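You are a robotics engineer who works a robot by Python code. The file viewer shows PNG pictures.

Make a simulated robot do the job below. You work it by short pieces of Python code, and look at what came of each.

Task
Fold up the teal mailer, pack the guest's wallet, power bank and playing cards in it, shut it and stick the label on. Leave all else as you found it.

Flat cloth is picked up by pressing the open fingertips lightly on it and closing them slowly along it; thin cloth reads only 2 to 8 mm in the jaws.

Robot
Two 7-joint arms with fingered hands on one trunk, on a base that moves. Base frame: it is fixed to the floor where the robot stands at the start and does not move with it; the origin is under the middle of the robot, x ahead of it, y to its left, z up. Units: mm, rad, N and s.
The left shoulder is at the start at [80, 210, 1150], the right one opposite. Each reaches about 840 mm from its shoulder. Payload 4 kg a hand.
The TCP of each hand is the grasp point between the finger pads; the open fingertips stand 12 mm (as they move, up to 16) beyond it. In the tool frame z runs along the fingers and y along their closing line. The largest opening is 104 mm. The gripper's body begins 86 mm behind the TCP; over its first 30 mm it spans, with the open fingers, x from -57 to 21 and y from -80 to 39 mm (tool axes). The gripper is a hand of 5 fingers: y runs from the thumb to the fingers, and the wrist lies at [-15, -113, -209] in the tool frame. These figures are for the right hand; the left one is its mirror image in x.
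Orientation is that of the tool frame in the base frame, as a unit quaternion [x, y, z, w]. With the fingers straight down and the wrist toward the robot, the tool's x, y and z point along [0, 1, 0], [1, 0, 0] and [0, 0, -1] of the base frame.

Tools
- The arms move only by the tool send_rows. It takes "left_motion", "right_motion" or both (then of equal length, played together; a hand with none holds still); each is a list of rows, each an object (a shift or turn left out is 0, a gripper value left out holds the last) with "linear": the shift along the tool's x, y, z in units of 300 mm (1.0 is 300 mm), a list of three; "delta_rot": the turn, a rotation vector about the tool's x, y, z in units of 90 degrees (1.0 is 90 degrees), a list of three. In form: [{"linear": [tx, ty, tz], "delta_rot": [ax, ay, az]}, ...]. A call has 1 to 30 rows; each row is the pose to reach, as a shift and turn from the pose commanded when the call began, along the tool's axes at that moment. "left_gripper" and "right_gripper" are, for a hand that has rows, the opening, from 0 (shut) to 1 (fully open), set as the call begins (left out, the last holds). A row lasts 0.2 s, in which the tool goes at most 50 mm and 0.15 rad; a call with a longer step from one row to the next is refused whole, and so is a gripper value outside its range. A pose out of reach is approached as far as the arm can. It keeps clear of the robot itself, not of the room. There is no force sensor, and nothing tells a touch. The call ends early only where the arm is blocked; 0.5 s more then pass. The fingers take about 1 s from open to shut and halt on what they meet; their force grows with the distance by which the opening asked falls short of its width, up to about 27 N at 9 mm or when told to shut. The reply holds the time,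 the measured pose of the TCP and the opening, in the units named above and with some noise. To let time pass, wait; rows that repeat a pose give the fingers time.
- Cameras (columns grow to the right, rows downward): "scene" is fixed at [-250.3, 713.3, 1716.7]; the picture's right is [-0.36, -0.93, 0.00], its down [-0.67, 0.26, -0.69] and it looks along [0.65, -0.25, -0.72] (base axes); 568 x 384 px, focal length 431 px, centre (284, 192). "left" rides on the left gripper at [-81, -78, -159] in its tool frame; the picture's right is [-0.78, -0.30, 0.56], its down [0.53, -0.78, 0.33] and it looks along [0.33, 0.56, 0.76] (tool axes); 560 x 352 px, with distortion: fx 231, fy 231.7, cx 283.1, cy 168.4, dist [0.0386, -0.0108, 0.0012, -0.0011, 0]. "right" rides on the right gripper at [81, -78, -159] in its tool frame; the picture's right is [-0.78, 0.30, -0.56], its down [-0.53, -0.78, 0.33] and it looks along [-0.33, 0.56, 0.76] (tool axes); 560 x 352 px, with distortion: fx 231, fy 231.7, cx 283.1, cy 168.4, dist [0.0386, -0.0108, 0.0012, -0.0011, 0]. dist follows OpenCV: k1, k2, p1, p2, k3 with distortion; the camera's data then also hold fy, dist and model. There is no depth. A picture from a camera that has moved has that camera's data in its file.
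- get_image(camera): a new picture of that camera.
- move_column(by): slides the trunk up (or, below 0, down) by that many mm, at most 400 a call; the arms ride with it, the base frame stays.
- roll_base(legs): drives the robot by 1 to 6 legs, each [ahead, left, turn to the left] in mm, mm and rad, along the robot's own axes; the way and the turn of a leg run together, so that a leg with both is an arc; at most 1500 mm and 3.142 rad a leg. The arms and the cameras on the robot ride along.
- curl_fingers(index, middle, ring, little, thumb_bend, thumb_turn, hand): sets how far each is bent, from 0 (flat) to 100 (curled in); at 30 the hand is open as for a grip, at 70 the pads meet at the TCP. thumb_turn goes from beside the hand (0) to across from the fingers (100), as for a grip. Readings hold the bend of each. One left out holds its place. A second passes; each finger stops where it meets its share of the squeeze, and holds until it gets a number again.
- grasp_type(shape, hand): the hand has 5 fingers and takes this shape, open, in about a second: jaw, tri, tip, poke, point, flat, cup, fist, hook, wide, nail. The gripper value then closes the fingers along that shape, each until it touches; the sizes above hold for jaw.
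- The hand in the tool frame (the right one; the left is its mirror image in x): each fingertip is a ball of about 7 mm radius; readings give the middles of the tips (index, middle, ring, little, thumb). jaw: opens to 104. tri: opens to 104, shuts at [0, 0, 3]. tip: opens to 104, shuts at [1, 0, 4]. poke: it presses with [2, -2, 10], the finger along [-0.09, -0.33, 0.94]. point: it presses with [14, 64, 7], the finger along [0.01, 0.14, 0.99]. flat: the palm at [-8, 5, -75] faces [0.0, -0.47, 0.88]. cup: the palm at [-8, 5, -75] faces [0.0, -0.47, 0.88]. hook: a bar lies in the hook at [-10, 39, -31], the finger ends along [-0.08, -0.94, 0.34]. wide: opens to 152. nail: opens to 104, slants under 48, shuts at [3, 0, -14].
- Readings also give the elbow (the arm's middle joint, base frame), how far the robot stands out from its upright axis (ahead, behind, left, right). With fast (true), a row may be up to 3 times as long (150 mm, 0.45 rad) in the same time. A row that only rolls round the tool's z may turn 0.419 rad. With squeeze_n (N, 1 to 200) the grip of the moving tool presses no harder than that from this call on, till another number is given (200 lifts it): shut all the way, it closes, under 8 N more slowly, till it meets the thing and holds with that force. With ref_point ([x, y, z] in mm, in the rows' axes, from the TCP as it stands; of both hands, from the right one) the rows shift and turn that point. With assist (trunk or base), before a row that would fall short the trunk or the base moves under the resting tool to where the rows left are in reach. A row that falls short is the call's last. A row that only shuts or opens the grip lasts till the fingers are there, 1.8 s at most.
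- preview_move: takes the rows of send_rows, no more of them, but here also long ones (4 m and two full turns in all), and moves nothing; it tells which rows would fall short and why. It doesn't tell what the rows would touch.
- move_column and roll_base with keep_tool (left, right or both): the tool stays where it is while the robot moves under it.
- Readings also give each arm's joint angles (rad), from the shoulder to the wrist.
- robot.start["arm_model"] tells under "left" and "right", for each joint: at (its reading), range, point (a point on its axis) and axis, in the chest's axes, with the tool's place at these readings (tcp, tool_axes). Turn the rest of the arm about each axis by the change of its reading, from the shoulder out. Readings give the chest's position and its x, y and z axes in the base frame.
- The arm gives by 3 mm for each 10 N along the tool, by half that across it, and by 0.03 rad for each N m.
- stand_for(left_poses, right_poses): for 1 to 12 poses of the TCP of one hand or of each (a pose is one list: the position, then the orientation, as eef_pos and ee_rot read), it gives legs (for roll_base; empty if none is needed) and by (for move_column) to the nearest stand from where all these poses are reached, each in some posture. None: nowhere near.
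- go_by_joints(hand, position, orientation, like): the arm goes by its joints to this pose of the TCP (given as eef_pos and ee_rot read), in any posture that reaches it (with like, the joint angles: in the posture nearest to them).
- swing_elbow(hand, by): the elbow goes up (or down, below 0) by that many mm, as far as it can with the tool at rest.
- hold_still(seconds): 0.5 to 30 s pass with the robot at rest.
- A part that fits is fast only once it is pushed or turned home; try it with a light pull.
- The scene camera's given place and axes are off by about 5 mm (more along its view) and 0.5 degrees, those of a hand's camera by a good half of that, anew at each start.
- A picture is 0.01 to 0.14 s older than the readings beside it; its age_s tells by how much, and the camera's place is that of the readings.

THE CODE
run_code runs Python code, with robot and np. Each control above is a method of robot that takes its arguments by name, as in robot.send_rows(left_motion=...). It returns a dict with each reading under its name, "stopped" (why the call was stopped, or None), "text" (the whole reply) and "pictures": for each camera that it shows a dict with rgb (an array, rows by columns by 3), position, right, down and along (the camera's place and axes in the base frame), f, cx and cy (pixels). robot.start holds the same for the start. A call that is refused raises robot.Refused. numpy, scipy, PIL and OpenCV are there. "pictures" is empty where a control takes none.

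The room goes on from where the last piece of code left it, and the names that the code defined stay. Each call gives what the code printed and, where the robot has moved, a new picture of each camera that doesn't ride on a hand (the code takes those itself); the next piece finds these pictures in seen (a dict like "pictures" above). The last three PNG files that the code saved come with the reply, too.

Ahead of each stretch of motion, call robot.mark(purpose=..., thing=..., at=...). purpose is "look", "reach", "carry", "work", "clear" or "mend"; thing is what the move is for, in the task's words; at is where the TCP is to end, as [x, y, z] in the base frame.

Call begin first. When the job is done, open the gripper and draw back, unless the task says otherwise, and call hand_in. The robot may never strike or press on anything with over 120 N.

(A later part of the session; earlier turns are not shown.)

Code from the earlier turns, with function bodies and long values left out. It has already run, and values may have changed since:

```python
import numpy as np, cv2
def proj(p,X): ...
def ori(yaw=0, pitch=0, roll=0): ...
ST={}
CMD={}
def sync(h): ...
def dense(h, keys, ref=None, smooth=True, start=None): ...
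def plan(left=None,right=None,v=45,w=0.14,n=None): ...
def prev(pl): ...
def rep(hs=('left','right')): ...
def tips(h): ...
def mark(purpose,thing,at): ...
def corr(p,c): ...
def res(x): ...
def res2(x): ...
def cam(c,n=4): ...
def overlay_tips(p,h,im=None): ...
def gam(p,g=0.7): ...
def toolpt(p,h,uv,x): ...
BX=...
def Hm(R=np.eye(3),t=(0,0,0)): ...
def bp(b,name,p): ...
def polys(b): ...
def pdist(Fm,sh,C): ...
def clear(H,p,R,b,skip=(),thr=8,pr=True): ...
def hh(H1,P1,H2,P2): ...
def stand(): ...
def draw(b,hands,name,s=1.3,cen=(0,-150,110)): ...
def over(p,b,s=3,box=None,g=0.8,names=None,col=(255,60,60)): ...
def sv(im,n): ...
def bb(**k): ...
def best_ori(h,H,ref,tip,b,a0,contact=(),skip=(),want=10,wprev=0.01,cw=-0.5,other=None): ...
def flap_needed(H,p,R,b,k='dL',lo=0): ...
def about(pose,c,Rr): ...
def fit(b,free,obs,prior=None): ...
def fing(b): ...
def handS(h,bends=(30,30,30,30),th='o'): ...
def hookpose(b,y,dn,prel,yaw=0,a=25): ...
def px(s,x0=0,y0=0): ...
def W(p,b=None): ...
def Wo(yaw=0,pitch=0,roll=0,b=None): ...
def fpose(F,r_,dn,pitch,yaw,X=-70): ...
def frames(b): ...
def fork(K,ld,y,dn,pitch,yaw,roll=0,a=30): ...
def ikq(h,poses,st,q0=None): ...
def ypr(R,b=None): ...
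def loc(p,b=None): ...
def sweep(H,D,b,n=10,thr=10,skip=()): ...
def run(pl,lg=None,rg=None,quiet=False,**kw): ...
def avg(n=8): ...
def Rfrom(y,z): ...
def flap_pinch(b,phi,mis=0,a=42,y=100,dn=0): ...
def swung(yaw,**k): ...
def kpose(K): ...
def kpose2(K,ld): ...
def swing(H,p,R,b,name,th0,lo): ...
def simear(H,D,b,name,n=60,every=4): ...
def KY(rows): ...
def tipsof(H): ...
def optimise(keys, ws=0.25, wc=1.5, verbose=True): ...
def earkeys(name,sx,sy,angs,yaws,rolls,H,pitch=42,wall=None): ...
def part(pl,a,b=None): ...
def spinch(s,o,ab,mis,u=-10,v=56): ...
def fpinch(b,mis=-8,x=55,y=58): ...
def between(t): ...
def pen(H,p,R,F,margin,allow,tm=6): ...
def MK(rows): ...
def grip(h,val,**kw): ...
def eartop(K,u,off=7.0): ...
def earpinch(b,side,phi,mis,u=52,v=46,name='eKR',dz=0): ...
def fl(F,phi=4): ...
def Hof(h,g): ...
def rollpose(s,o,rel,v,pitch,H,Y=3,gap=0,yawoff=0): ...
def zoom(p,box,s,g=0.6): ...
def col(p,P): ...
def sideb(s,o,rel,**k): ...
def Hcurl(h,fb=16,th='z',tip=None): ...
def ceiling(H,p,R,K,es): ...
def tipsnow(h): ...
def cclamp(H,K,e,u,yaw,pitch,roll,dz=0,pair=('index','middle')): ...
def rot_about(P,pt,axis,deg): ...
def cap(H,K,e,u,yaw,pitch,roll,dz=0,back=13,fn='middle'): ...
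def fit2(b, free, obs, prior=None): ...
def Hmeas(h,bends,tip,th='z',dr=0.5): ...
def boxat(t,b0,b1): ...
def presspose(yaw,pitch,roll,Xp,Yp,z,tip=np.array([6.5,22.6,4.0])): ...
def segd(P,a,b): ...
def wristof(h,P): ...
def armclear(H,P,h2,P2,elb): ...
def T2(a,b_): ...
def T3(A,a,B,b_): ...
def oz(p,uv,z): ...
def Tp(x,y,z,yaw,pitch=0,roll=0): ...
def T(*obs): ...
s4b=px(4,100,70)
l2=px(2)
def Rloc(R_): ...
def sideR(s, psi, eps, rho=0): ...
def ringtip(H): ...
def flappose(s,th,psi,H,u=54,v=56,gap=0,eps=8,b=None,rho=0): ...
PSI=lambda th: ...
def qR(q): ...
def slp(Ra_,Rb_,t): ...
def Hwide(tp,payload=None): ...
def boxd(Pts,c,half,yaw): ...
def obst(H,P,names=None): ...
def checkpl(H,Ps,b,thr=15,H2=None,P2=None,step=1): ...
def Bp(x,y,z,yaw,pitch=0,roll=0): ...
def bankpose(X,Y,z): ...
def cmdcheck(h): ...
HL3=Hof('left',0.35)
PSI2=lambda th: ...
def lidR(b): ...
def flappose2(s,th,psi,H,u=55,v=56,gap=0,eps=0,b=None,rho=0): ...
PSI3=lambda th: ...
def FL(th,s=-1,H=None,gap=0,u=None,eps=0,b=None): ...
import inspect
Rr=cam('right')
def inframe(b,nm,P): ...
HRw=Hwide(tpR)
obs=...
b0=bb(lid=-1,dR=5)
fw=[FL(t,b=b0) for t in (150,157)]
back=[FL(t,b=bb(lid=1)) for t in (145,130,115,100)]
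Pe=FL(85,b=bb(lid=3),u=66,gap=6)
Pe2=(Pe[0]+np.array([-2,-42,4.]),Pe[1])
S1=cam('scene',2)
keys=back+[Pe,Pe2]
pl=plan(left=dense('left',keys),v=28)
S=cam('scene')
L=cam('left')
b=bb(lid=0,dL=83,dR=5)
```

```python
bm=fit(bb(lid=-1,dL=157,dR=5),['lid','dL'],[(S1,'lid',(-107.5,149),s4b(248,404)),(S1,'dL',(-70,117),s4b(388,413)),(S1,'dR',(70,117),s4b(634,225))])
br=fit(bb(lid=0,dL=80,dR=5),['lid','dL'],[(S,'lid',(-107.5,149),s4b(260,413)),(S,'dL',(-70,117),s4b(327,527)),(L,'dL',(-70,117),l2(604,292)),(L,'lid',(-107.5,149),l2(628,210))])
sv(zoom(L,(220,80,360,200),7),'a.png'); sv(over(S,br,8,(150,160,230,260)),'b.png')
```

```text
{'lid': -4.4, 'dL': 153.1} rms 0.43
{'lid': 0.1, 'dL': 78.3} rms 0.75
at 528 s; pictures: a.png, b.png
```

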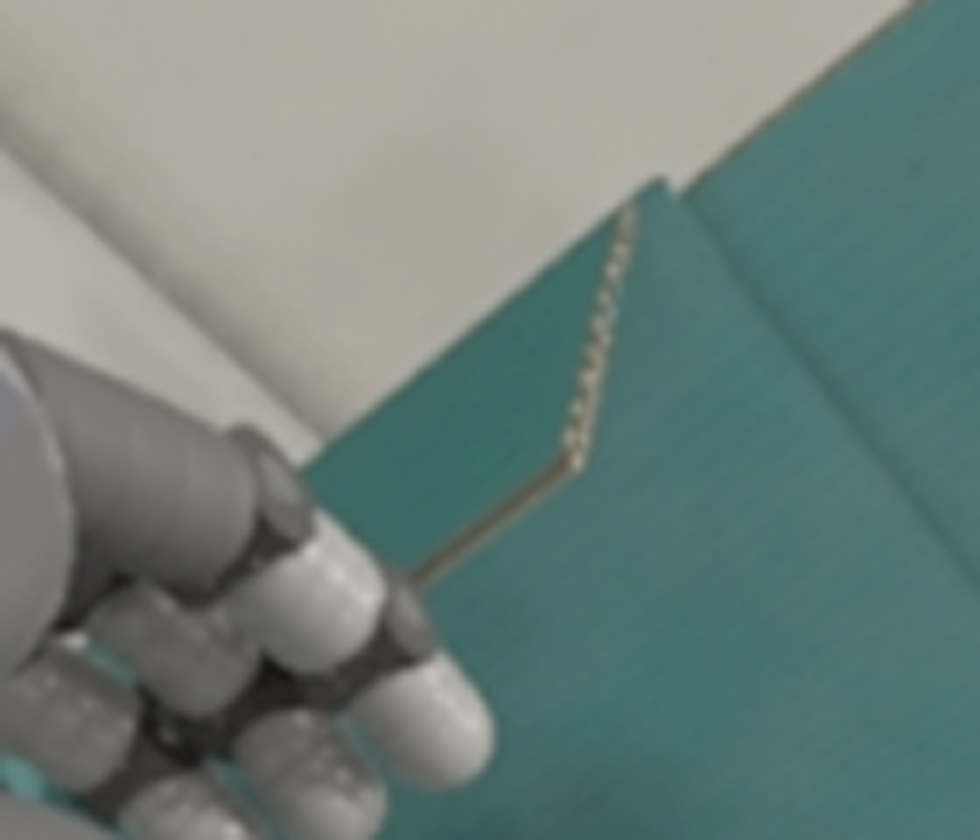

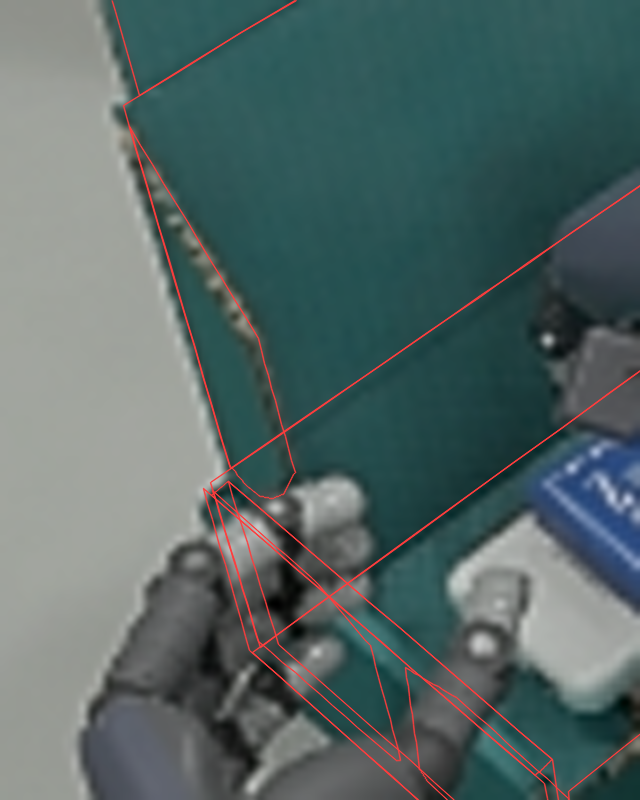

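```python
BX.update(lid=0.1,dL=78.3,dR=5)
HR35=Hof('right',0.35)
print({k:v.round(1).tolist() for k,v in tipsof(Hof('right',0.595)).items()})
def FR(th,eps=None,gap=0,u=None,b=None,psi=None,v=56):
    eps=np.interp(th,[0,90,160],[18,15,10]) if eps is None else eps
    return flappose2(1,th,PSI3(th) if psi is None else psi,HR35,u=u or np.interp(th,[0,90,170],[57,55,50]),v=v,rho=np.interp(th,[0,40,90],[-4,-4,0]),gap=gap,eps=eps,b=b)
HL0=Hof('left',0.1)
PA=Bp(-8,0,70,-15,25,0)
print('anchor',clear(HL0,*PA,BX,thr=30))
ths=[5,20,40,60,80,100,120,140,160]
for th in ths:
    P=FR(th); bt=bb(dR=th)
    print(th,np.round(P[0]),clear(HR35,P[0],P[1],bt,thr=15),obst(HR35,P),hh(HR35,P,HL0,PA), inframe(bt,'dR',P[0]+np.array([v[:3] for v in tipsof(HR35).values()])[:3]@P[1].T).round(0).tolist())
ikq('right',[(str(t),FR(t)) for t in ths],stand(),np.array(ST['right_joint angles']))
ikq('left',[('anchor',PA)],stand(),np.array(ST['left_joint angles']))
```

```text
{'index': [6.0, 38.4, 3.7, 7.5], 'middle': [-11.0, 38.4, 3.7, 7.5], 'ring': [-27.0, 38.4, -0.3, 7.5], 'little': [-43.0, 38.4, -14.3, 7.5], 'thumb': [-0.0, -38.4, 2.5, 8.0]}
anchor 
5 [280.  -8. 164.] dR:-0(ring3) {'disp': (80, 'palm'), 'label': (69, 'palm'), 'card': 139} (139, np.str_('thumb3'), np.str_('palm')) [[43.0, 86.0, -10.0], [48.0, 70.0, -9.0], [57.0, 56.0, -8.0]]
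20 [279. -21. 165.] dR:-0(index3) {'disp': (80, 'wrist'), 'label': (65, 'palm'), 'card': 152} (133, np.str_('thumb3'), np.str_('palm')) [[43.0, 86.0, -8.0], [48.0, 70.0, -9.0], [57.0, 56.0, -10.0]]
40 [274. -36. 165.] dR:-0(index3) {'disp': (80, 'wrist'), 'label': (65, 'palm'), 'card': 168} (124, np.str_('thumb3'), np.str_('palm')) [[44.0, 86.0, -8.0], [49.0, 70.0, -10.0], [56.0, 56.0, -14.0]]
60 [264. -50. 165.] dR:-0(index3) {'disp': (84, 'wrist'), 'label': (69, 'palm'), 'card': 182} (111, np.str_('thumb3'), np.str_('palm')) [[46.0, 87.0, -8.0], [50.0, 70.0, -12.0], [56.0, 56.0, -17.0]]
80 [249. -62. 165.] dR:-0(index3) {'disp': (94, 'wrist'), 'label': (81, 'palm'), 'card': 195} (95, np.str_('thumb3'), np.str_('palm')) [[50.0, 87.0, -8.0], [52.0, 70.0, -12.0], [55.0, 56.0, -20.0]]
100 [230. -68. 165.] dR:-0(index3) {'disp': (110, 'wrist'), 'label': (97, 'palm'), 'card': 203} (75, np.str_('thumb3'), np.str_('palm')) [[53.0, 87.0, -8.0], [53.0, 71.0, -13.0], [54.0, 56.0, -20.0]]
120 [209. -67. 165.] dR:-0(index3) {'disp': (127, 'wrist'), 'label': (113, 'wrist'), 'card': 204} (53, np.str_('thumb3'), np.str_('palm')) [[55.0, 87.0, -8.0], [54.0, 71.0, -12.0], [53.0, 56.0, -20.0]]
140 [189. -58. 165.] dR:-0(index3) {'disp': (143, 'wrist'), 'label': (125, 'wrist'), 'card': 197} (32, np.str_('thumb3'), np.str_('palm')) [[56.0, 88.0, -8.0], [55.0, 71.0, -11.0], [52.0, 56.0, -18.0]]
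160 [174. -42. 164.] dR:-0(index3) {'disp': (156, 'wrist'), 'label': (134, 'wrist'), 'card': 185} (21, np.str_('thumb3'), np.str_('palm')) [[57.0, 88.0, -8.0], [55.0, 71.0, -11.0], [51.0, 56.0, -16.0]]
   5 err 0 [0.53, 0.73, -0.63, 1.25, 1.4, -1.0, 0.46] elb [ 516. -401.  124.] wr [ 483. -119.  225.] d 464
   20 err 0 [0.59, 0.68, -0.68, 1.35, 1.35, -0.96, 0.54] elb [ 518. -417.  115.] wr [ 477. -140.  224.] d 444
   40 err 0 [0.63, 0.6, -0.72, 1.47, 1.26, -0.92, 0.63] elb [ 513. -437.  102.] wr [ 466. -165.  222.] d 419
   60 err 0 [0.62, 0.49, -0.71, 1.59, 1.13, -0.88, 0.7] elb [ 495. -460.   87.] wr [ 448. -193.  217.] d 393
   80 err 0 [0.56, 0.38, -0.66, 1.68, 0.97, -0.83, 0.76] elb [ 472. -480.   74.] wr [ 424. -217.  211.] d 370
   100 err 0 [0.45, 0.3, -0.59, 1.74, 0.81, -0.76, 0.86] elb [ 452. -495.   67.] wr [ 395. -235.  206.] d 357
   120 err 0 [0.18, 0.25, -0.38, 1.75, 0.63, -0.7, 0.96] elb [ 427. -503.   63.] wr [ 364. -244.  201.] d 354
   140 err 0 [-0.4, 0.25, 0.19, 1.72, 0.47, -0.65, 0.98] elb [ 386. -508.   62.] wr [ 335. -244.  196.] d 360
   160 err 0 [-0.54, 0.28, 0.28, 1.66, 0.31, -0.57, 1.11] elb [ 371. -503.   65.] wr [ 308. -238.  191.] d 375
   anchor err 0 [0.19, 0.26, -0.47, 1.79, 0.03, -0.94, 0.1] elb [ -30. -501.   64.] wr [  58. -254.  212.] d 343
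at 528 s; pictures: none, as the robot has not moved
```

```python
HL0=Hof('left',0.0)
def low(H,P): C=P[0]+H[0][:,:3]@P[1].T; z=C[:,2]-H[0][:,3]; i=z.argmin(); return z[i],H[1][i],C[i]
PA=Bp(-3,8,70,-25,22,0); lz=low(HL0,PA); print(lz,loc(lz[2]))
dz=61-lz[0]; PAc=(PA[0]+[0,0,dz],PA[1]); PAh=(PAc[0]+[0,0,14],PA[1]); PAp=(PAc[0]+[0,0,-4],PA[1])
print('anchor',PAp[0],clear(HL0,*PAp,BX,thr=45), hh(HR35,FR(162),HL0,PAp))
P0=FR(5,gap=7)
R0=CMD['right'][1]
Ra=(CMD['right'][0]+[0,-3,58],R0)
Rb=(W([75,0,150]),slp(R0,P0[1],0.4))
Rc=(W([190,35,168]),slp(R0,P0[1],0.9))
Rd=(P0[0]+[48,-2,3],P0[1])
DR=dense('right',[Ra,Rb,Rc,Rd,P0])
L0=CMD['left']
La=(W([-125,-55,166]),slp(L0[1],PA[1],0.25))
Lb=(W([-75,-30,140]),slp(L0[1],PA[1],0.7))
Lc=(W([-12,3,105]),PA[1])
DL=dense('left',[La,Lb,Lc,PAh])
plR=plan(right=DR,v=42); nR=len(plR['right']); plL=plan(left=DL,v=40); nL=len(plL['left']); print(nR,nL)
dl=4
n=max(nR,nL+dl)
pl={'right':plan(right=DR,v=42,n=n)['right'],'left':[L0]*dl+plan(left=DL,v=40,n=n-dl)['left']}
HRo=Hof('right',0.85)
for i,(A,B) in enumerate(zip(pl['right'],pl['left'])):
    Hr=HRo if i<6 else HR35; Hl=HL3 if i<8 else HL0
    print(i,loc(A[0]).round(0),clear(Hr,*A,BX,thr=18),'|',loc(B[0]).round(0),clear(Hl,*B,BX,thr=18),'|',hh(Hr,A,Hl,B)[0],obst(Hr,A)['label'])
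prev(pl)
```

```text
(np.float64(56.22159568897234), np.str_('thumb3'), array([120.1, -69.6,  64.2])) [-5.7  2.3 64.2]
anchor [122.7 -63.9  70.8] K:43(little3) lid:35(little1) (13, np.str_('thumb3'), np.str_('palm'))
14 14
0 [ 4. -1. 66.]  | [-128.  -54.  165.]  | 49 (239, 'palm')
1 [ 4. -2. 87.]  | [-128.  -54.  165.]  | 69 (243, 'little1')
2 [  4.  -3. 110.]  | [-128.  -54.  165.]  | 93 (246, 'little3')
3 [ 10.  -3. 122.]  | [-128.  -54.  165.]  | 117 (239, 'little2')
4 [ 24.  -2. 132.]  | [-127.  -54.  166.]  | 131 (224, 'little1')
5 [ 42.  -2. 140.]  | [-127.  -55.  166.]  | 147 (203, 'palm')
6 [ 62.  -1. 146.]  | [-126.  -55.  166.]  | 171 (181, 'palm')
7 [ 79.   0. 151.]  | [-124.  -55.  166.]  | 185 (161, 'palm')
8 [ 97.   2. 155.]  | [-119.  -53.  164.]  | 195 (142, 'palm')
9 [117.   6. 159.]  | [-111.  -49.  159.]  | 205 (122, 'palm')
10 [138.  11. 163.]  | [-100.  -43.  154.]  | 214 (105, 'palm')
11 [158.  18. 166.] dR:11(index1) | [-88. -37. 147.] dL:15(ring2) | 221 (90, 'palm')
12 [176.  26. 167.] dR:11(index2) | [-75. -30. 140.] dL:6(little1) | 227 (79, 'palm')
13 [191.  36. 168.] dR:7(index3) | [-60. -22. 133.] dL:1(little1) | 228 (72, 'palm')
14 [204.  62. 167.] dR:17(index3) | [-42. -13. 125.] dL:8(palm) | 223 (70, 'palm')
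15 [187.  67. 166.] dR:10(index3) | [-24.  -3. 115.]  | 184 (68, 'palm')
16 [169.  67. 165.] dR:8(ring3) | [-10.   4. 103.]  | 151 (69, 'palm')
17 [156.  68. 164.] dR:7(ring3) | [-3.  8. 89.]  | 133 (70, 'palm')
preview 18 rows: every row is in reach
left fingertips at the last pose, as now bent (base frame): [[477.0, 577.0, 937.0], [477.0, 594.0, 938.0], [476.0, 610.0, 941.0], [474.0, 626.0, 953.0], [429.0, 583.0, 918.0]]
right fingertips at the last pose, as now bent (base frame): [[603.0, 482.0, 1007.0], [603.0, 477.0, 992.0], [605.0, 468.0, 977.0], [617.0, 456.0, 967.0], [534.0, 449.0, 1010.0]]
at 528 s; pictures: scene
```

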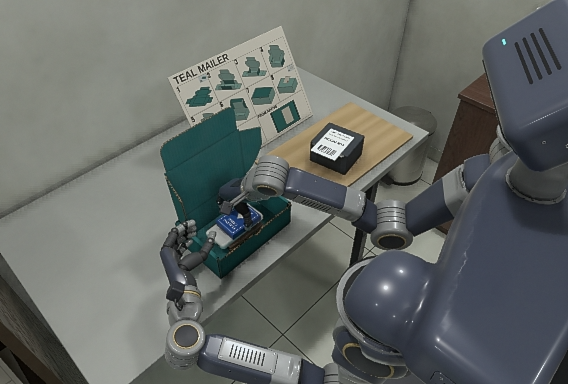

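```python
PA=Bp(-6,0,70,-28,28,0); lz=low(HL0,PA); print(lz,loc(lz[2]))
dz=61-lz[0]; PAc=(PA[0]+[0,0,dz],PA[1]); PAh=(PAc[0]+[0,0,10],PA[1]); PAp=(PAc[0]+[0,0,-4],PA[1])
print('anchor',PAp[0],clear(HL0,*PAp,BX,thr=45), hh(HR35,FR(162),HL0,PAp))
Rb=(W([80,-6,150]),slp(R0,P0[1],0.4))
Rc=(W([185,16,168]),slp(R0,P0[1],0.85))
Rc2=(W([212,45,168]),P0[1])
Rd=(P0[0]+[42,1,2],P0[1])
DR=dense('right',[Ra,Rb,Rc,Rc2,Rd,P0])
La=(W([-100,-60,163]),slp(L0[1],PA[1],0.25))
Lb=(W([-50,-45,140]),slp(L0[1],PA[1],0.65))
Lc=(W([-10,-8,103]),PA[1])
DL=dense('left',[La,Lb,Lc,PAh])
# first call: right lifts out with the fingers just off the cards
plA=plan(right=dense('right',[Ra]),v=30)
pR=plan(right=DR,v=40)['right']; k=next(i for i,P in enumerate(pR) if P[0][2]>105)+1; n=len(pR); print(k,n)
pl={'right':pR,'left':[L0]*k+plan(left=DL,v=40,n=n-k)['left']}; print(len(pl['left']))
for i,(A,B) in enumerate(zip(pl['right'],pl['left'])):
    Hr=HRo if i<k+2 else HR35; Hl=HL3 if i<k+3 else HL0
    print(i,loc(A[0]).round(0),clear(Hr,*A,BX,thr=22),'|',loc(B[0]).round(0),clear(Hl,*B,BX,thr=22),'|',hh(Hr,A,Hl,B)[0],obst(Hr,A)['label'])
prev(pl)
```

```text
(np.float64(55.59538471913609), np.str_('thumb3'), array([117.3, -77. ,  63.6])) [-8.7 -5.  63.6]
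anchor [119.8 -71.9  71.4] F:38(thumb2) (25, np.str_('thumb3'), np.str_('palm'))
3 14
17
0 [ 4. -1. 71.] F:21(thumb3) K:19(index3) lid:20(little3) | [-128.  -54.  165.]  | 54 (241, 'palm')
1 [  4.  -3. 101.] lid:22(index3) | [-128.  -54.  165.]  | 82 (245, 'little3')
2 [ 10.  -4. 121.]  | [-128.  -54.  165.]  | 116 (239, 'little2')
3 [ 31.  -5. 135.]  | [-123.  -56.  165.]  | 132 (217, 'little1')
4 [ 58.  -5. 144.]  | [-116.  -58.  165.]  | 150 (186, 'palm')
5 [ 84.  -6. 151.]  | [-107.  -60.  164.]  | 172 (158, 'palm')
6 [109.  -4. 157.]  | [-97. -60. 162.]  | 185 (131, 'palm')
7 [136.   0. 163.]  | [-87. -59. 159.]  | 201 (106, 'palm')
8 [163.   8. 167.] dR:21(index1) | [-76. -56. 155.]  | 216 (86, 'palm')
9 [187.  17. 168.]  | [-65. -52. 149.]  | 229 (70, 'palm')
10 [210.  38. 168.] dR:22(index3) | [-54. -47. 143.]  | 244 (63, 'palm')
11 [200.  67. 166.] dR:17(index3) | [-44. -42. 136.]  | 231 (68, 'palm')
12 [173.  68. 165.] dR:9(middle3) | [-34. -34. 130.]  | 195 (69, 'palm')
13 [156.  68. 164.] dR:7(ring3) | [-24. -25. 122.]  | 166 (70, 'palm')
preview 14 rows: every row is in reach
left fingertips at the last pose, as now bent (base frame): [[437.0, 583.0, 975.0], [437.0, 599.0, 972.0], [437.0, 616.0, 972.0], [433.0, 634.0, 980.0], [392.0, 585.0, 950.0]]
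right fingertips at the last pose, as now bent (base frame): [[603.0, 482.0, 1007.0], [603.0, 477.0, 992.0], [605.0, 468.0, 977.0], [617.0, 456.0, 967.0], [534.0, 449.0, 1010.0]]
at 528 s; pictures: scene
```

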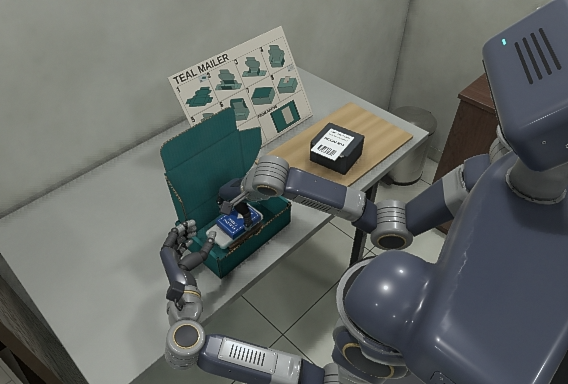

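```python
mark('clear','playing cards',Ra[0])
grip('right',0.57)
Ra=(CMD['right'][0]+[0,-3,60],R0)
r=run(plan(right=dense('right',[Ra]),v=32),quiet=True)
DR=dense('right',[Rb,Rc,Rc2,Rd,P0]); DL=dense('left',[La,Lb,Lc,PAh])
pl=plan(left=DL,right=DR,v=42); print(len(pl['left']), min(hh(HR35,A,HL3,B)[0] for A,B in zip(pl['right'],pl['left'])))
mark('reach','right dust flap of the mailer',P0[0])
r=run(pl,lg=0.0,rg=0.24,squeeze_n=200)
S=cam('scene'); L=cam('left'); Rr=cam('right')
print(tipsnow('right')[1].round(1), inframe(BX,'dR',tipsnow('right')[0]).round(1)); print(np.array([loc(q) for q in tipsnow('left')[0]]).round(1))
sv(over(S,BX,4,(100,70,400,354)),'a.png'); sv(over(L,BX,2),'b.png'); sv(over(Rr,BX,2),'c.png')
```

```text
right width 86.9 [37.0, 37.0, 37.0, 37.0, 37.0, 98.0]
14 108
left at [122.1 -70.6  86.6] err [2.3 1.3 1.2] rot err deg [-0.2 -0.4 -0.2] w 0.0 elb [ -12.9 -500.9   62.5] q [-0.01, 0.26, -0.09, 1.78, 0.43, -0.98, -0.39]
right at [281.6  -2.8 168.1] err [ 0.8 -1.9  4. ] rot err deg [-0.5 -0.1  0.4] w 35.1 elb [ 375.6 -375.3  122. ] q [-0.13, 0.72, 0.5, 1.24, 0.84, -1.4, 0.28]
Traceback (most recent call last):
  File "code296", line 9, in <module>
    S=cam('scene'); L=cam('left'); Rr=cam('right')
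  File "code16", line 8, in cam
    def cam(c,n=4): return corr(grab(c,n),CC[c])
                           ~~~~^^^^^^^^^^^^^^^^^
  File "code14", line 27, in corr
    q=dict(p); R=Rc(p); q['position']=np.array(p['position'])+R.T@c[:3]
                 ~~^^^
TypeError: 'tuple' object is not callable
at 535 s; pictures: scene
```

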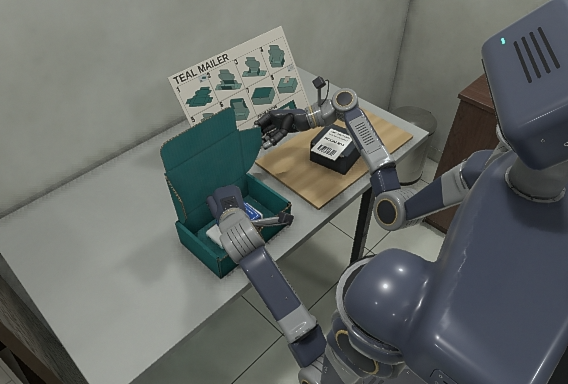

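```python
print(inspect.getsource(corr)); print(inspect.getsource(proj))
import types
mine={'Ra','Rb','Rc','Rc2','Rd','La','Lb','Lc','R0','L0','P0','PA','DL','DR','low','k','n','dl','dz','lz','FR','b0','fw','back','Pe','bm','br','S1','L1','obs','b2','ths','tpR','inframe','nR','nL','pR','A','B','Hr','Hl','HL0','HRo','bt','P','t','th','keys','i','f'}
def names(c):
    s=set(c.co_names)
    for x in c.co_consts:
        if isinstance(x,types.CodeType): s|=names(x)
    return s
for nm,fn in list(globals().items()):
    if isinstance(fn,types.FunctionType) and fn.__code__.co_filename.startswith('code'):
        u=names(fn.__code__)&mine
        if u: print(nm,u)
```

```text
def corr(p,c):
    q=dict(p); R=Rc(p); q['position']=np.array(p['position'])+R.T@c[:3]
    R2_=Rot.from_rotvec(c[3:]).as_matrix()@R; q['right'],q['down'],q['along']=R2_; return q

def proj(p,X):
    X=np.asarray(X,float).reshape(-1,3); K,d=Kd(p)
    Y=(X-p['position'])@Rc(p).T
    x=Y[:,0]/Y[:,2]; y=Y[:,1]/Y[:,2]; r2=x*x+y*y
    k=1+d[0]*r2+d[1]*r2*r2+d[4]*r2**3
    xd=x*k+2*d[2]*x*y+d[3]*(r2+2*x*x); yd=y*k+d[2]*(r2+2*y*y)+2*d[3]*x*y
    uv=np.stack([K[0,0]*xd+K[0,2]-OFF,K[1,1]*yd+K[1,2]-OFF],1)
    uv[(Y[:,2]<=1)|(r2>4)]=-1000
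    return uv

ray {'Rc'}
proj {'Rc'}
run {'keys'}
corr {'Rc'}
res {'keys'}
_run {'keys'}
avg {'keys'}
at 535 s; pictures: none, as the robot has not moved
```

```python
def Rc(p): return np.array([p['right'],p['down'],p['along']],float)
S=cam('scene'); L=cam('left'); Rr=cam('right')
tr_=tipsnow('right'); print(tr_[1].round(1), inframe(BX,'dR',tr_[0]).round(1)); print(np.array([loc(q) for q in tipsnow('left')[0]]).round(1))
sv(over(S,BX,4,(100,70,400,354)),'a.png'); sv(over(L,BX,2),'b.png'); sv(over(Rr,BX,2),'c.png')
```

```text
[[  7.4  24.5   3.8]
 [ -9.7  24.5   3.1]
 [-26.6  25.4  -0.4]
 [-40.8  27.2 -12.2]
 [  2.  -25.8   2.2]] [[ 42.7  87.6 -15.6]
 [ 48.6  71.5 -14.8]
 [ 57.2  56.5 -15.2]
 [ 72.7  46.5 -17.2]
 [ 48.6  86.2  34.6]]
[[ -0.1  -0.2  83.7]
 [-12.5  11.2  85.7]
 [-28.2  17.6  88.7]
 [-44.4  20.8  99.7]
 [ -6.5   5.   88.7]]
at 535 s; pictures: scene, a.png, b.png, c.png
```

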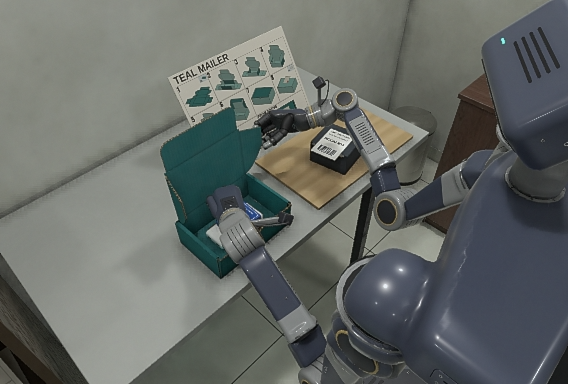

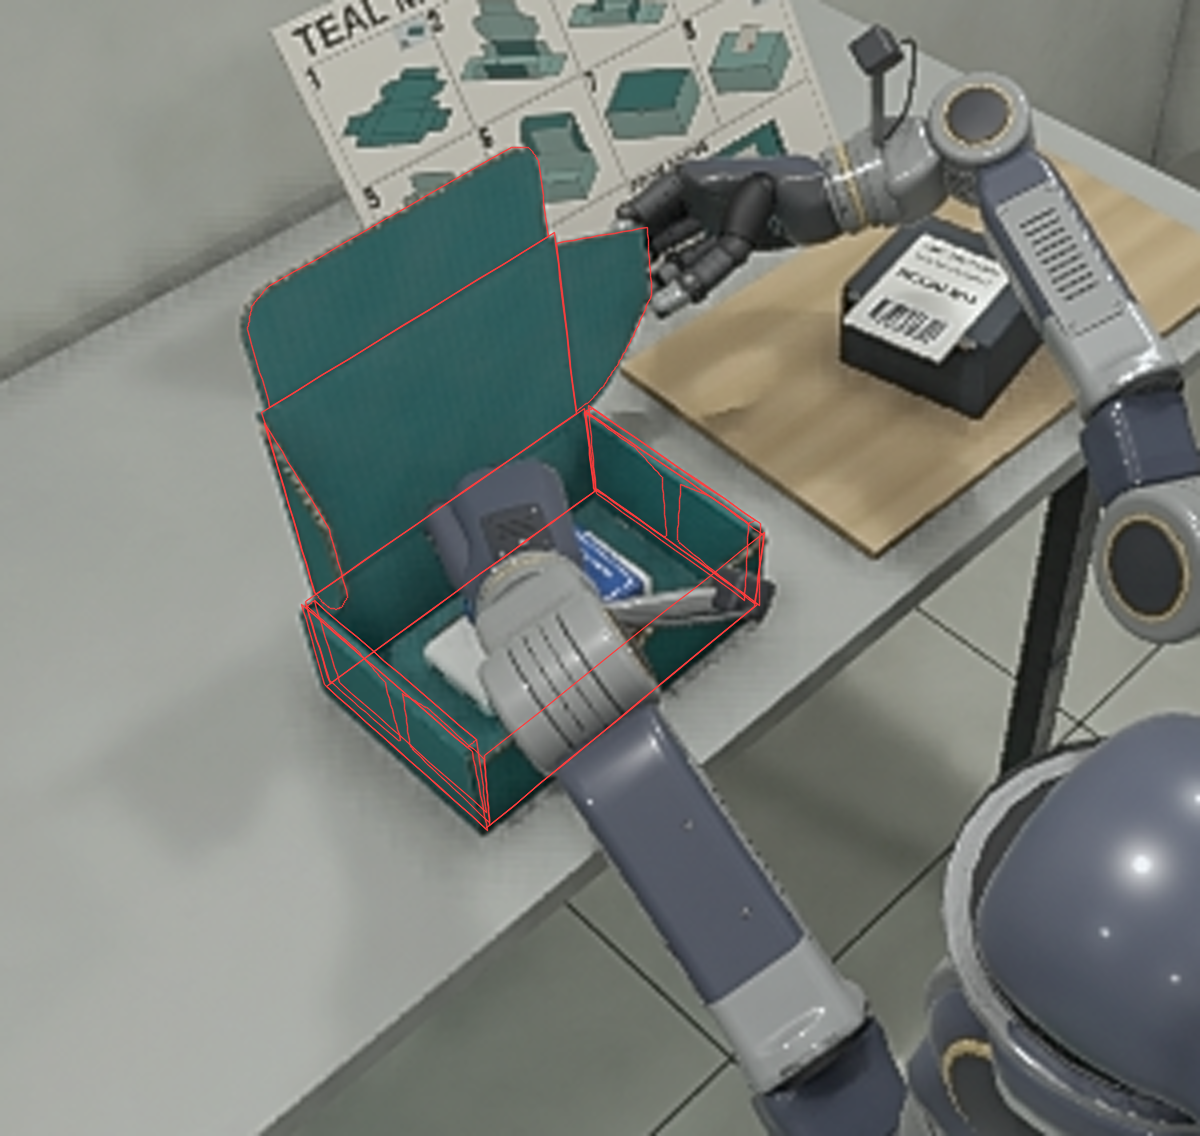

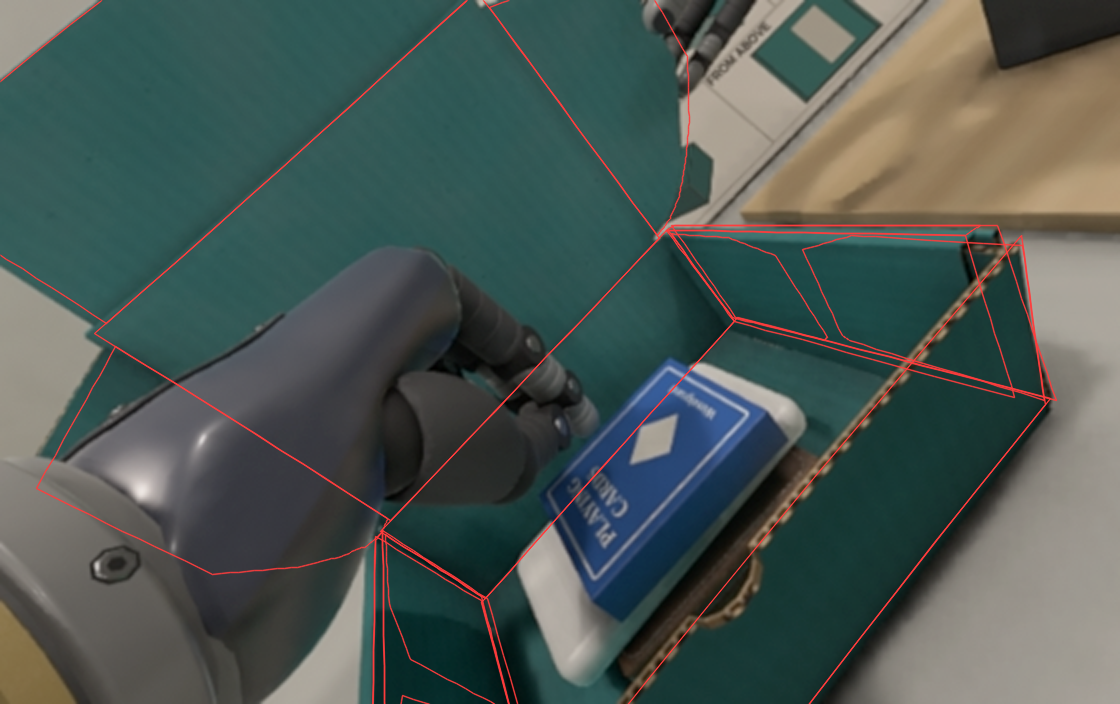

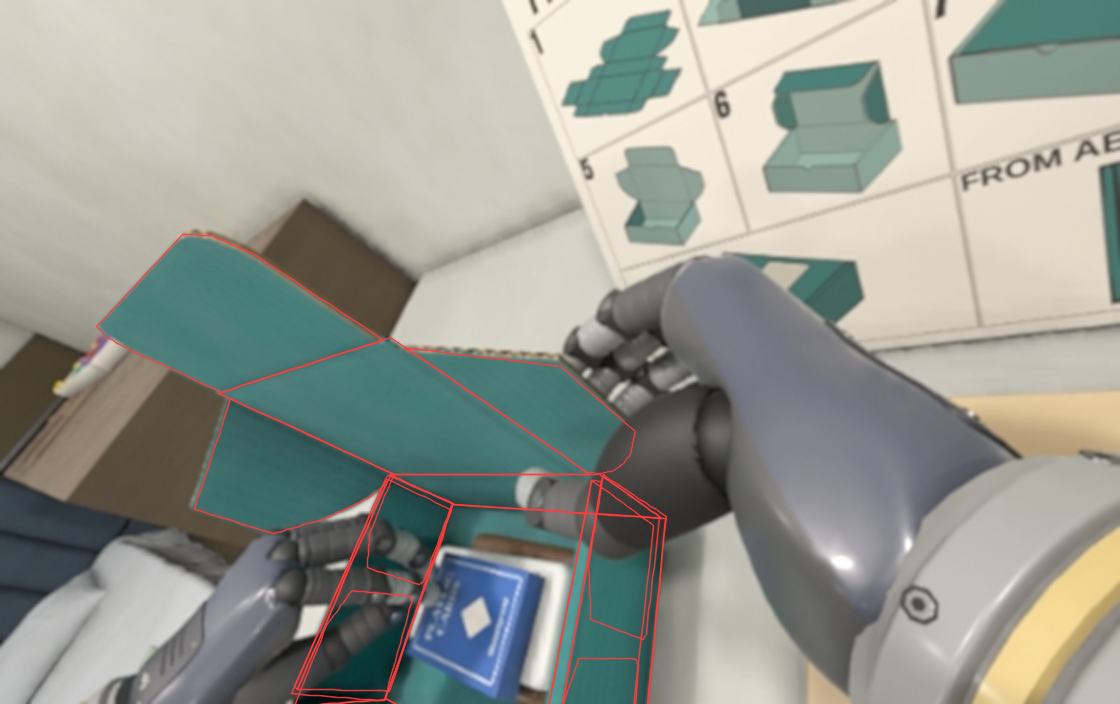

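```python
for a,c in [((670,360),(530,571)),((788,428),(497,696)),((595,603),(410,650)),((541,497),(448,553))]:
    P,e=T((L,l2(*a)),(Rr,l2(*c))); print(loc(P).round(1),e)
print(tipsnow('left')[1].round(1), ST['left_bend'])
```

```text
[52.1 25.6 53.5] [1.4 1.4]
[ 48.2 -42.1  48.5] [2. 2.]
[-42.1 -34.9  52.6] [0.9 0.9]
[-38.3  28.7  52.3] [2.3 2.3]
[[ -5.3   1.5   2.7]
 [ 10.9   6.2   3. ]
 [ 27.9   6.   -0.5]
 [ 43.7   7.  -12.5]
 [  2.8   5.3  -0.9]] [72.0, 71.0, 71.0, 71.0, 75.0, 100.0]
at 535 s; pictures: scene
```

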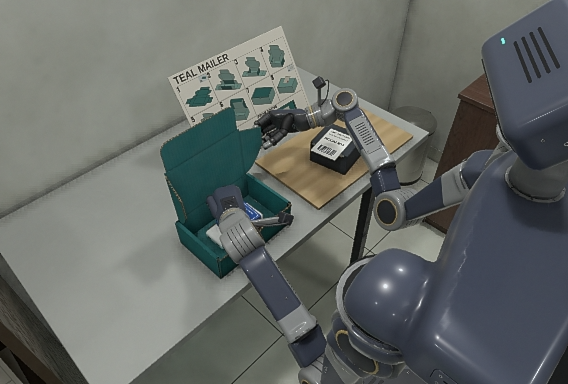

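```python
sv(zoom(L,(250,165,420,350),6),'a.png'); sv(zoom(Rr,(190,255,300,352),9),'b.png'); sv(zoom(S1,(195,190,275,260),12),'c.png')
```

```text
at 535 s; pictures: a.png, b.png, c.png
```

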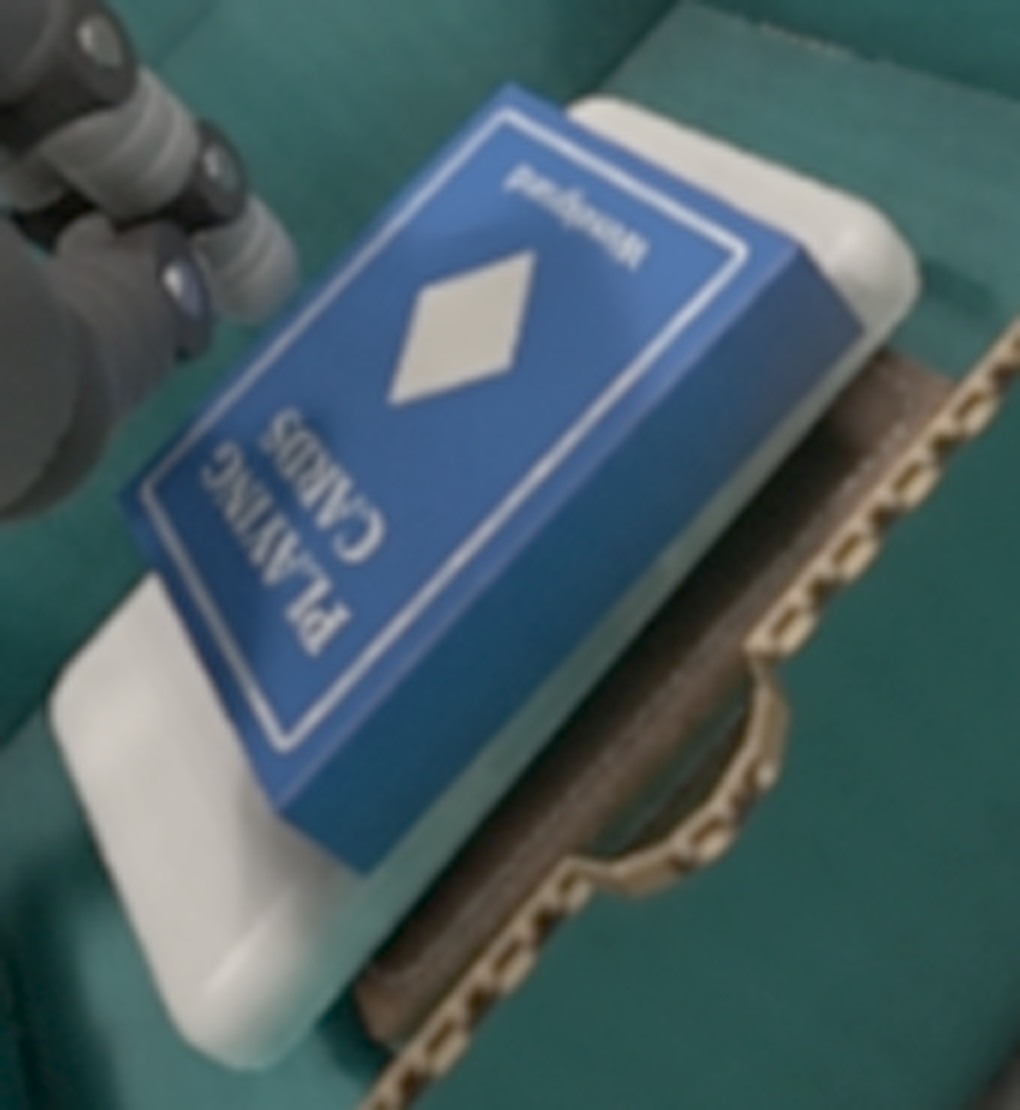

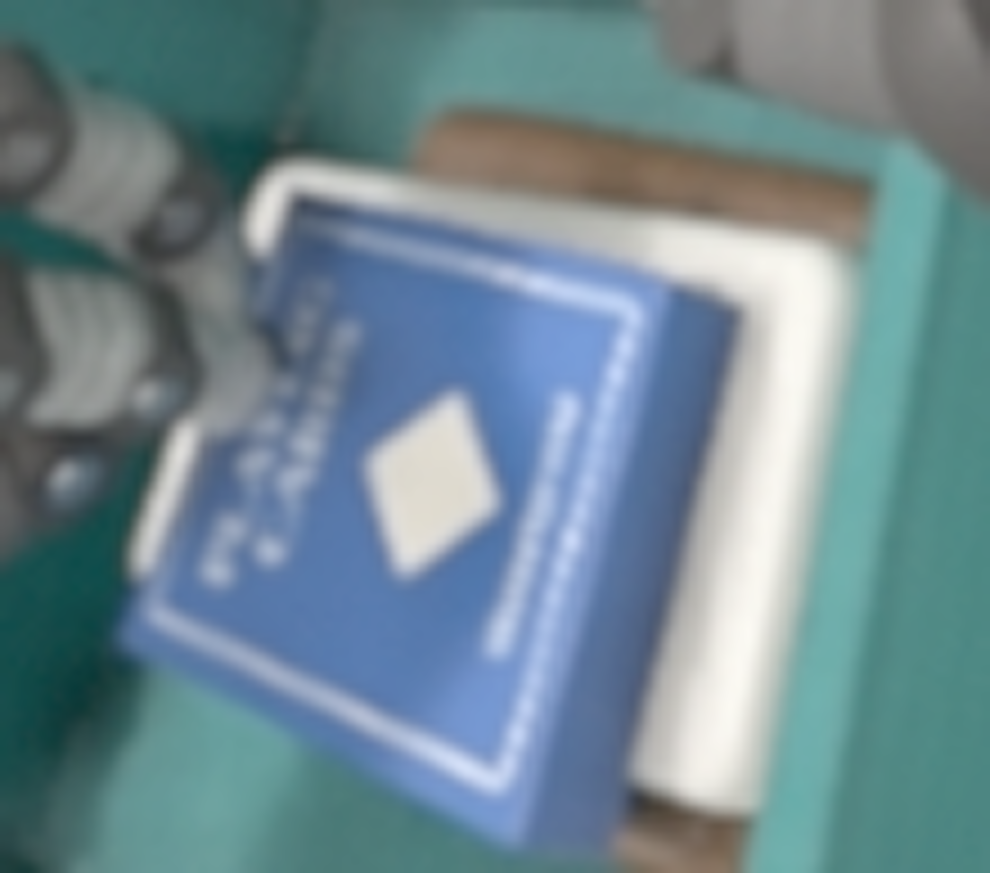

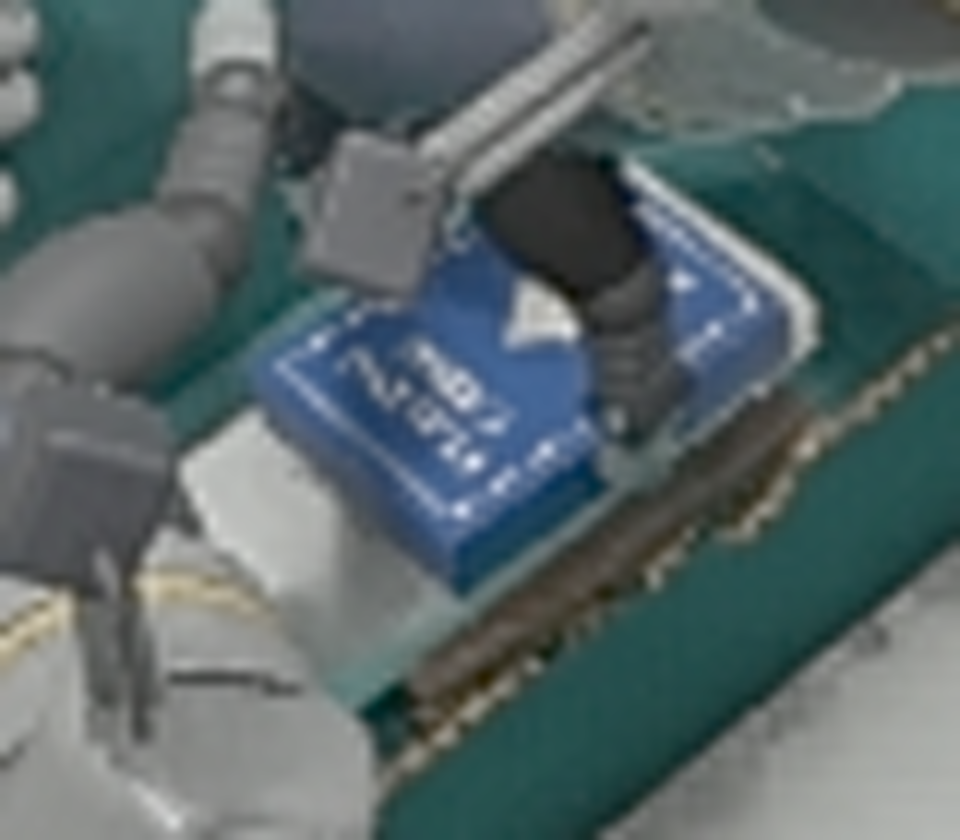

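```python
pl_=px(6,250,165); pr_=px(9,190,255); ps_=px(12,195,190)
for o in [[(L,pl_(281,748)),(Rr,pr_(151,612)),(S1,ps_(460,513))],[(L,pl_(746,251)),(Rr,pr_(503,783)),(S1,ps_(757,303))],[(L,pl_(507,110)),(Rr,pr_(636,313))],[(L,pl_(146,493)),(S1,ps_(273,366))],[(L,pl_(391,407)),(Rr,pr_(362,466)),(S1,ps_(506,343))]]:
    P,e=T(*o); print(loc(P).round(1),e)
    if len(o)==3:
        for pr2 in [(0,1),(0,2),(1,2)]:
            P,e=T(o[pr2[0]],o[pr2[1]]); print('    ',pr2,loc(P).round(1),e)
```

```text
[-35.9 -32.4  56.5] [2.2 1.1 1.6]
     (0, 1) [-36.7 -31.3  56.1] [1.5 1.5]
     (0, 2) [-36.7 -35.3  60.6] [1.1 1.1]
     (1, 2) [-35.  -32.6  55.4] [0.6 0.6]
[ 45.1 -35.3  55.3] [1.9 0.7 1.4]
     (0, 1) [ 45.3 -34.6  55.8] [1.2 1.2]
     (0, 2) [ 41.6 -41.   62.8] [1. 1.]
     (1, 2) [ 45.4 -35.9  54.3] [0.4 0.4]
[48.1 20.  55.7] [1.4 1.4]
[-35.4  23.4  56.1] [0.4 0.4]
[ 1.2 -6.7 56.2] [1.6 1.  0.6]
     (0, 1) [ 1.1 -6.3 56.2] [1.3 1.3]
     (0, 2) [ 0.2 -9.  59.3] [0.6 0.6]
     (1, 2) [ 1.7 -7.  55.3] [0.1 0.1]
at 535 s; pictures: none, as the robot has not moved
```

```python
PAp=(np.r_[CMD['left'][0][:2]+[0,-4],62.5],CMD['left'][1])
mark('reach','hold the mailer still by its contents',PAp[0])
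r=run(plan(left=dense('left',[PAp]),v=9))
t_=tipsnow('left'); print(np.array([loc(q) for q in t_[0]]).round(1), ST['left_bend'])
L=cam('left'); Rr=cam('right'); sv(zoom(L,(200,120,420,350),4),'a.png'); sv(zoom(Rr,(130,230,300,352),6),'b.png')
```

```text
left at [121.3 -75.3  63.9] err [1.4 0.7 1.4] rot err deg [ 0.1  0.  -0.1] w 0.0 elb [ -10.3 -515.3   62.2] q [-0.01, 0.2, -0.09, 1.77, 0.45, -0.9, -0.44]
[[ -0.1  -4.7  60.7]
 [-12.4   6.7  62.7]
 [-28.1  13.1  65.7]
 [-44.3  16.4  76.7]
 [ -6.4   0.6  66.7]] [72.0, 71.0, 71.0, 71.0, 75.0, 100.0]
at 536 s; pictures: scene, a.png, b.png
```

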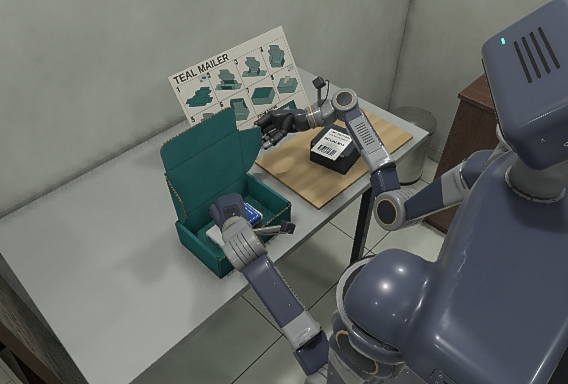

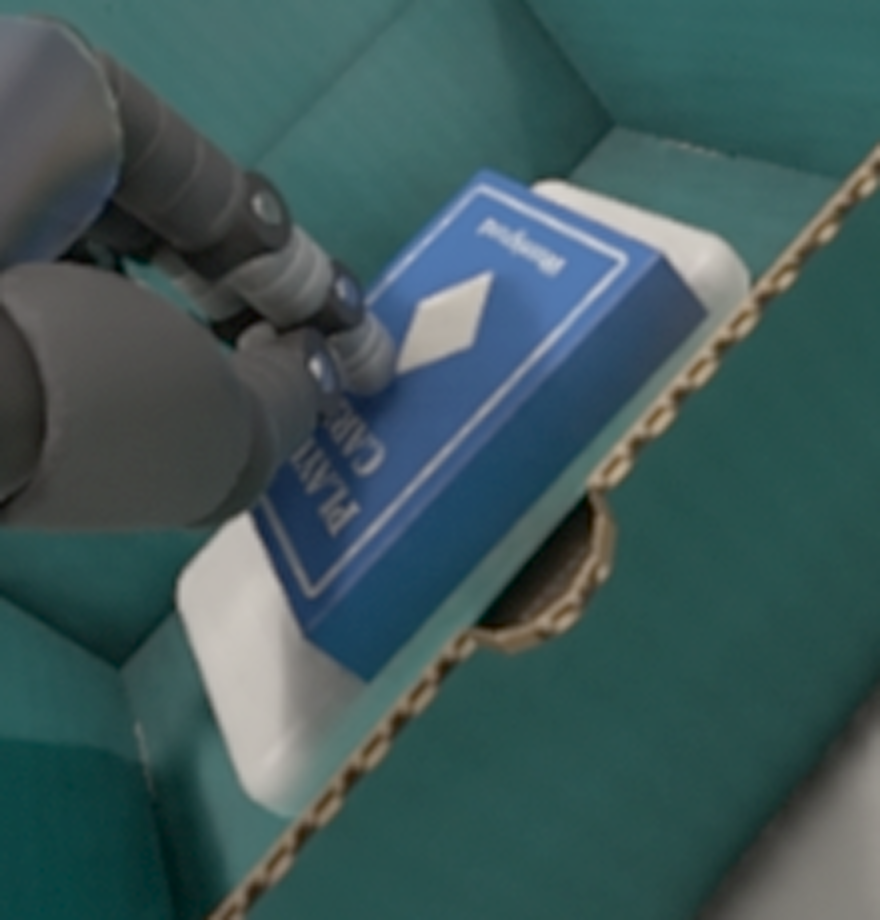

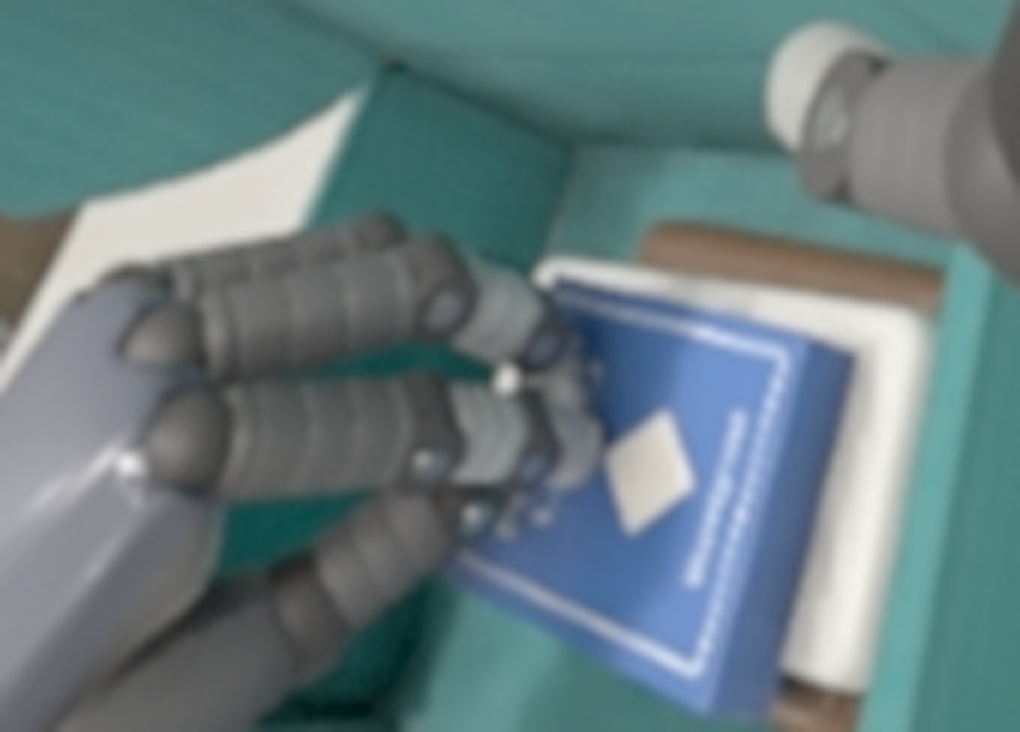

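```python
PAp=(CMD['left'][0]+[0,0,-5.5],CMD['left'][1])
mark('work','hold the mailer still by its contents',PAp[0])
r=run(plan(left=dense('left',[PAp]),v=4))
t_=tipsnow('left'); print(np.array([loc(q) for q in t_[0]]).round(1), ST['left_bend'])
```

```text
left at [121.2 -74.7  63.4] err [1.4 1.2 6.4] rot err deg [ 0.7 -0.1 -0. ] w 0.0 elb [ -11.9 -519.1   60.9] q [-0.01, 0.2, -0.09, 1.76, 0.46, -0.89, -0.45]
[[ -0.1  -4.7  55.7]
 [-12.4   6.7  57.7]
 [-28.1  13.1  59.7]
 [-44.3  16.4  70.7]
 [ -6.4   0.6  60.7]] [72.0, 71.0, 71.0, 71.0, 75.0, 100.0]
at 536 s; pictures: scene
```

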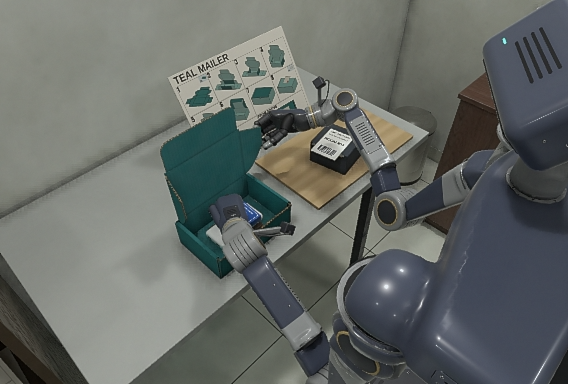

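```python
def FR2(th,lid=0,**k): 
    P=FR(th,u=np.interp(th,[0,90,170],[57,53,47]),b=bb(lid=lid),**k); return (P[0]+[0,0,-2],P[1])
keys=[FR2(t,lid=l) for t,l in [(8,1),(20,3),(35,4),(50,4),(65,4),(80,3),(95,2),(110,1)]]
pl=plan(right=dense('right',keys),v=13); print(len(pl['right'])); prev(pl)
print(min(hh(HR35,A,HL0,CMD['left'])[0] for A in pl['right']))
mark('work','right dust flap of the mailer',keys[-1][0])
r=run(pl); rep(['left'])
S=cam('scene'); Rr=cam('right')
b=bb(dR=110,lid=1)
sv(over(S,b,4,(100,70,400,354)),'a.png'); sv(over(Rr,b,2),'b.png')
```

```text
10
preview 10 rows: every row is in reach
right fingertips at the last pose, as now bent (base frame): [[512.0, 499.0, 1010.0], [512.0, 495.0, 993.0], [514.0, 487.0, 978.0], [517.0, 472.0, 967.0], [461.0, 491.0, 1005.0]]
69
right at [221.3 -68.8 164.6] err [ 1.4 -1.3  3.1] rot err deg [-0.4  0.  -0. ] w 35.4 elb [ 368.3 -509.3   62.5] q [-0.56, 0.27, 0.55, 1.76, 0.7, -0.87, 0.65]
left at [119.9 -74.8  62.6] err [0.1 1.1 5.6] rot err deg [ 0.6 -0.2 -0.1] w 0.0 elb [ -11.9 -519.1   60.9] q [-0.01, 0.2, -0.09, 1.76, 0.46, -0.89, -0.45]
at 539 s; pictures: scene, a.png, b.png
```

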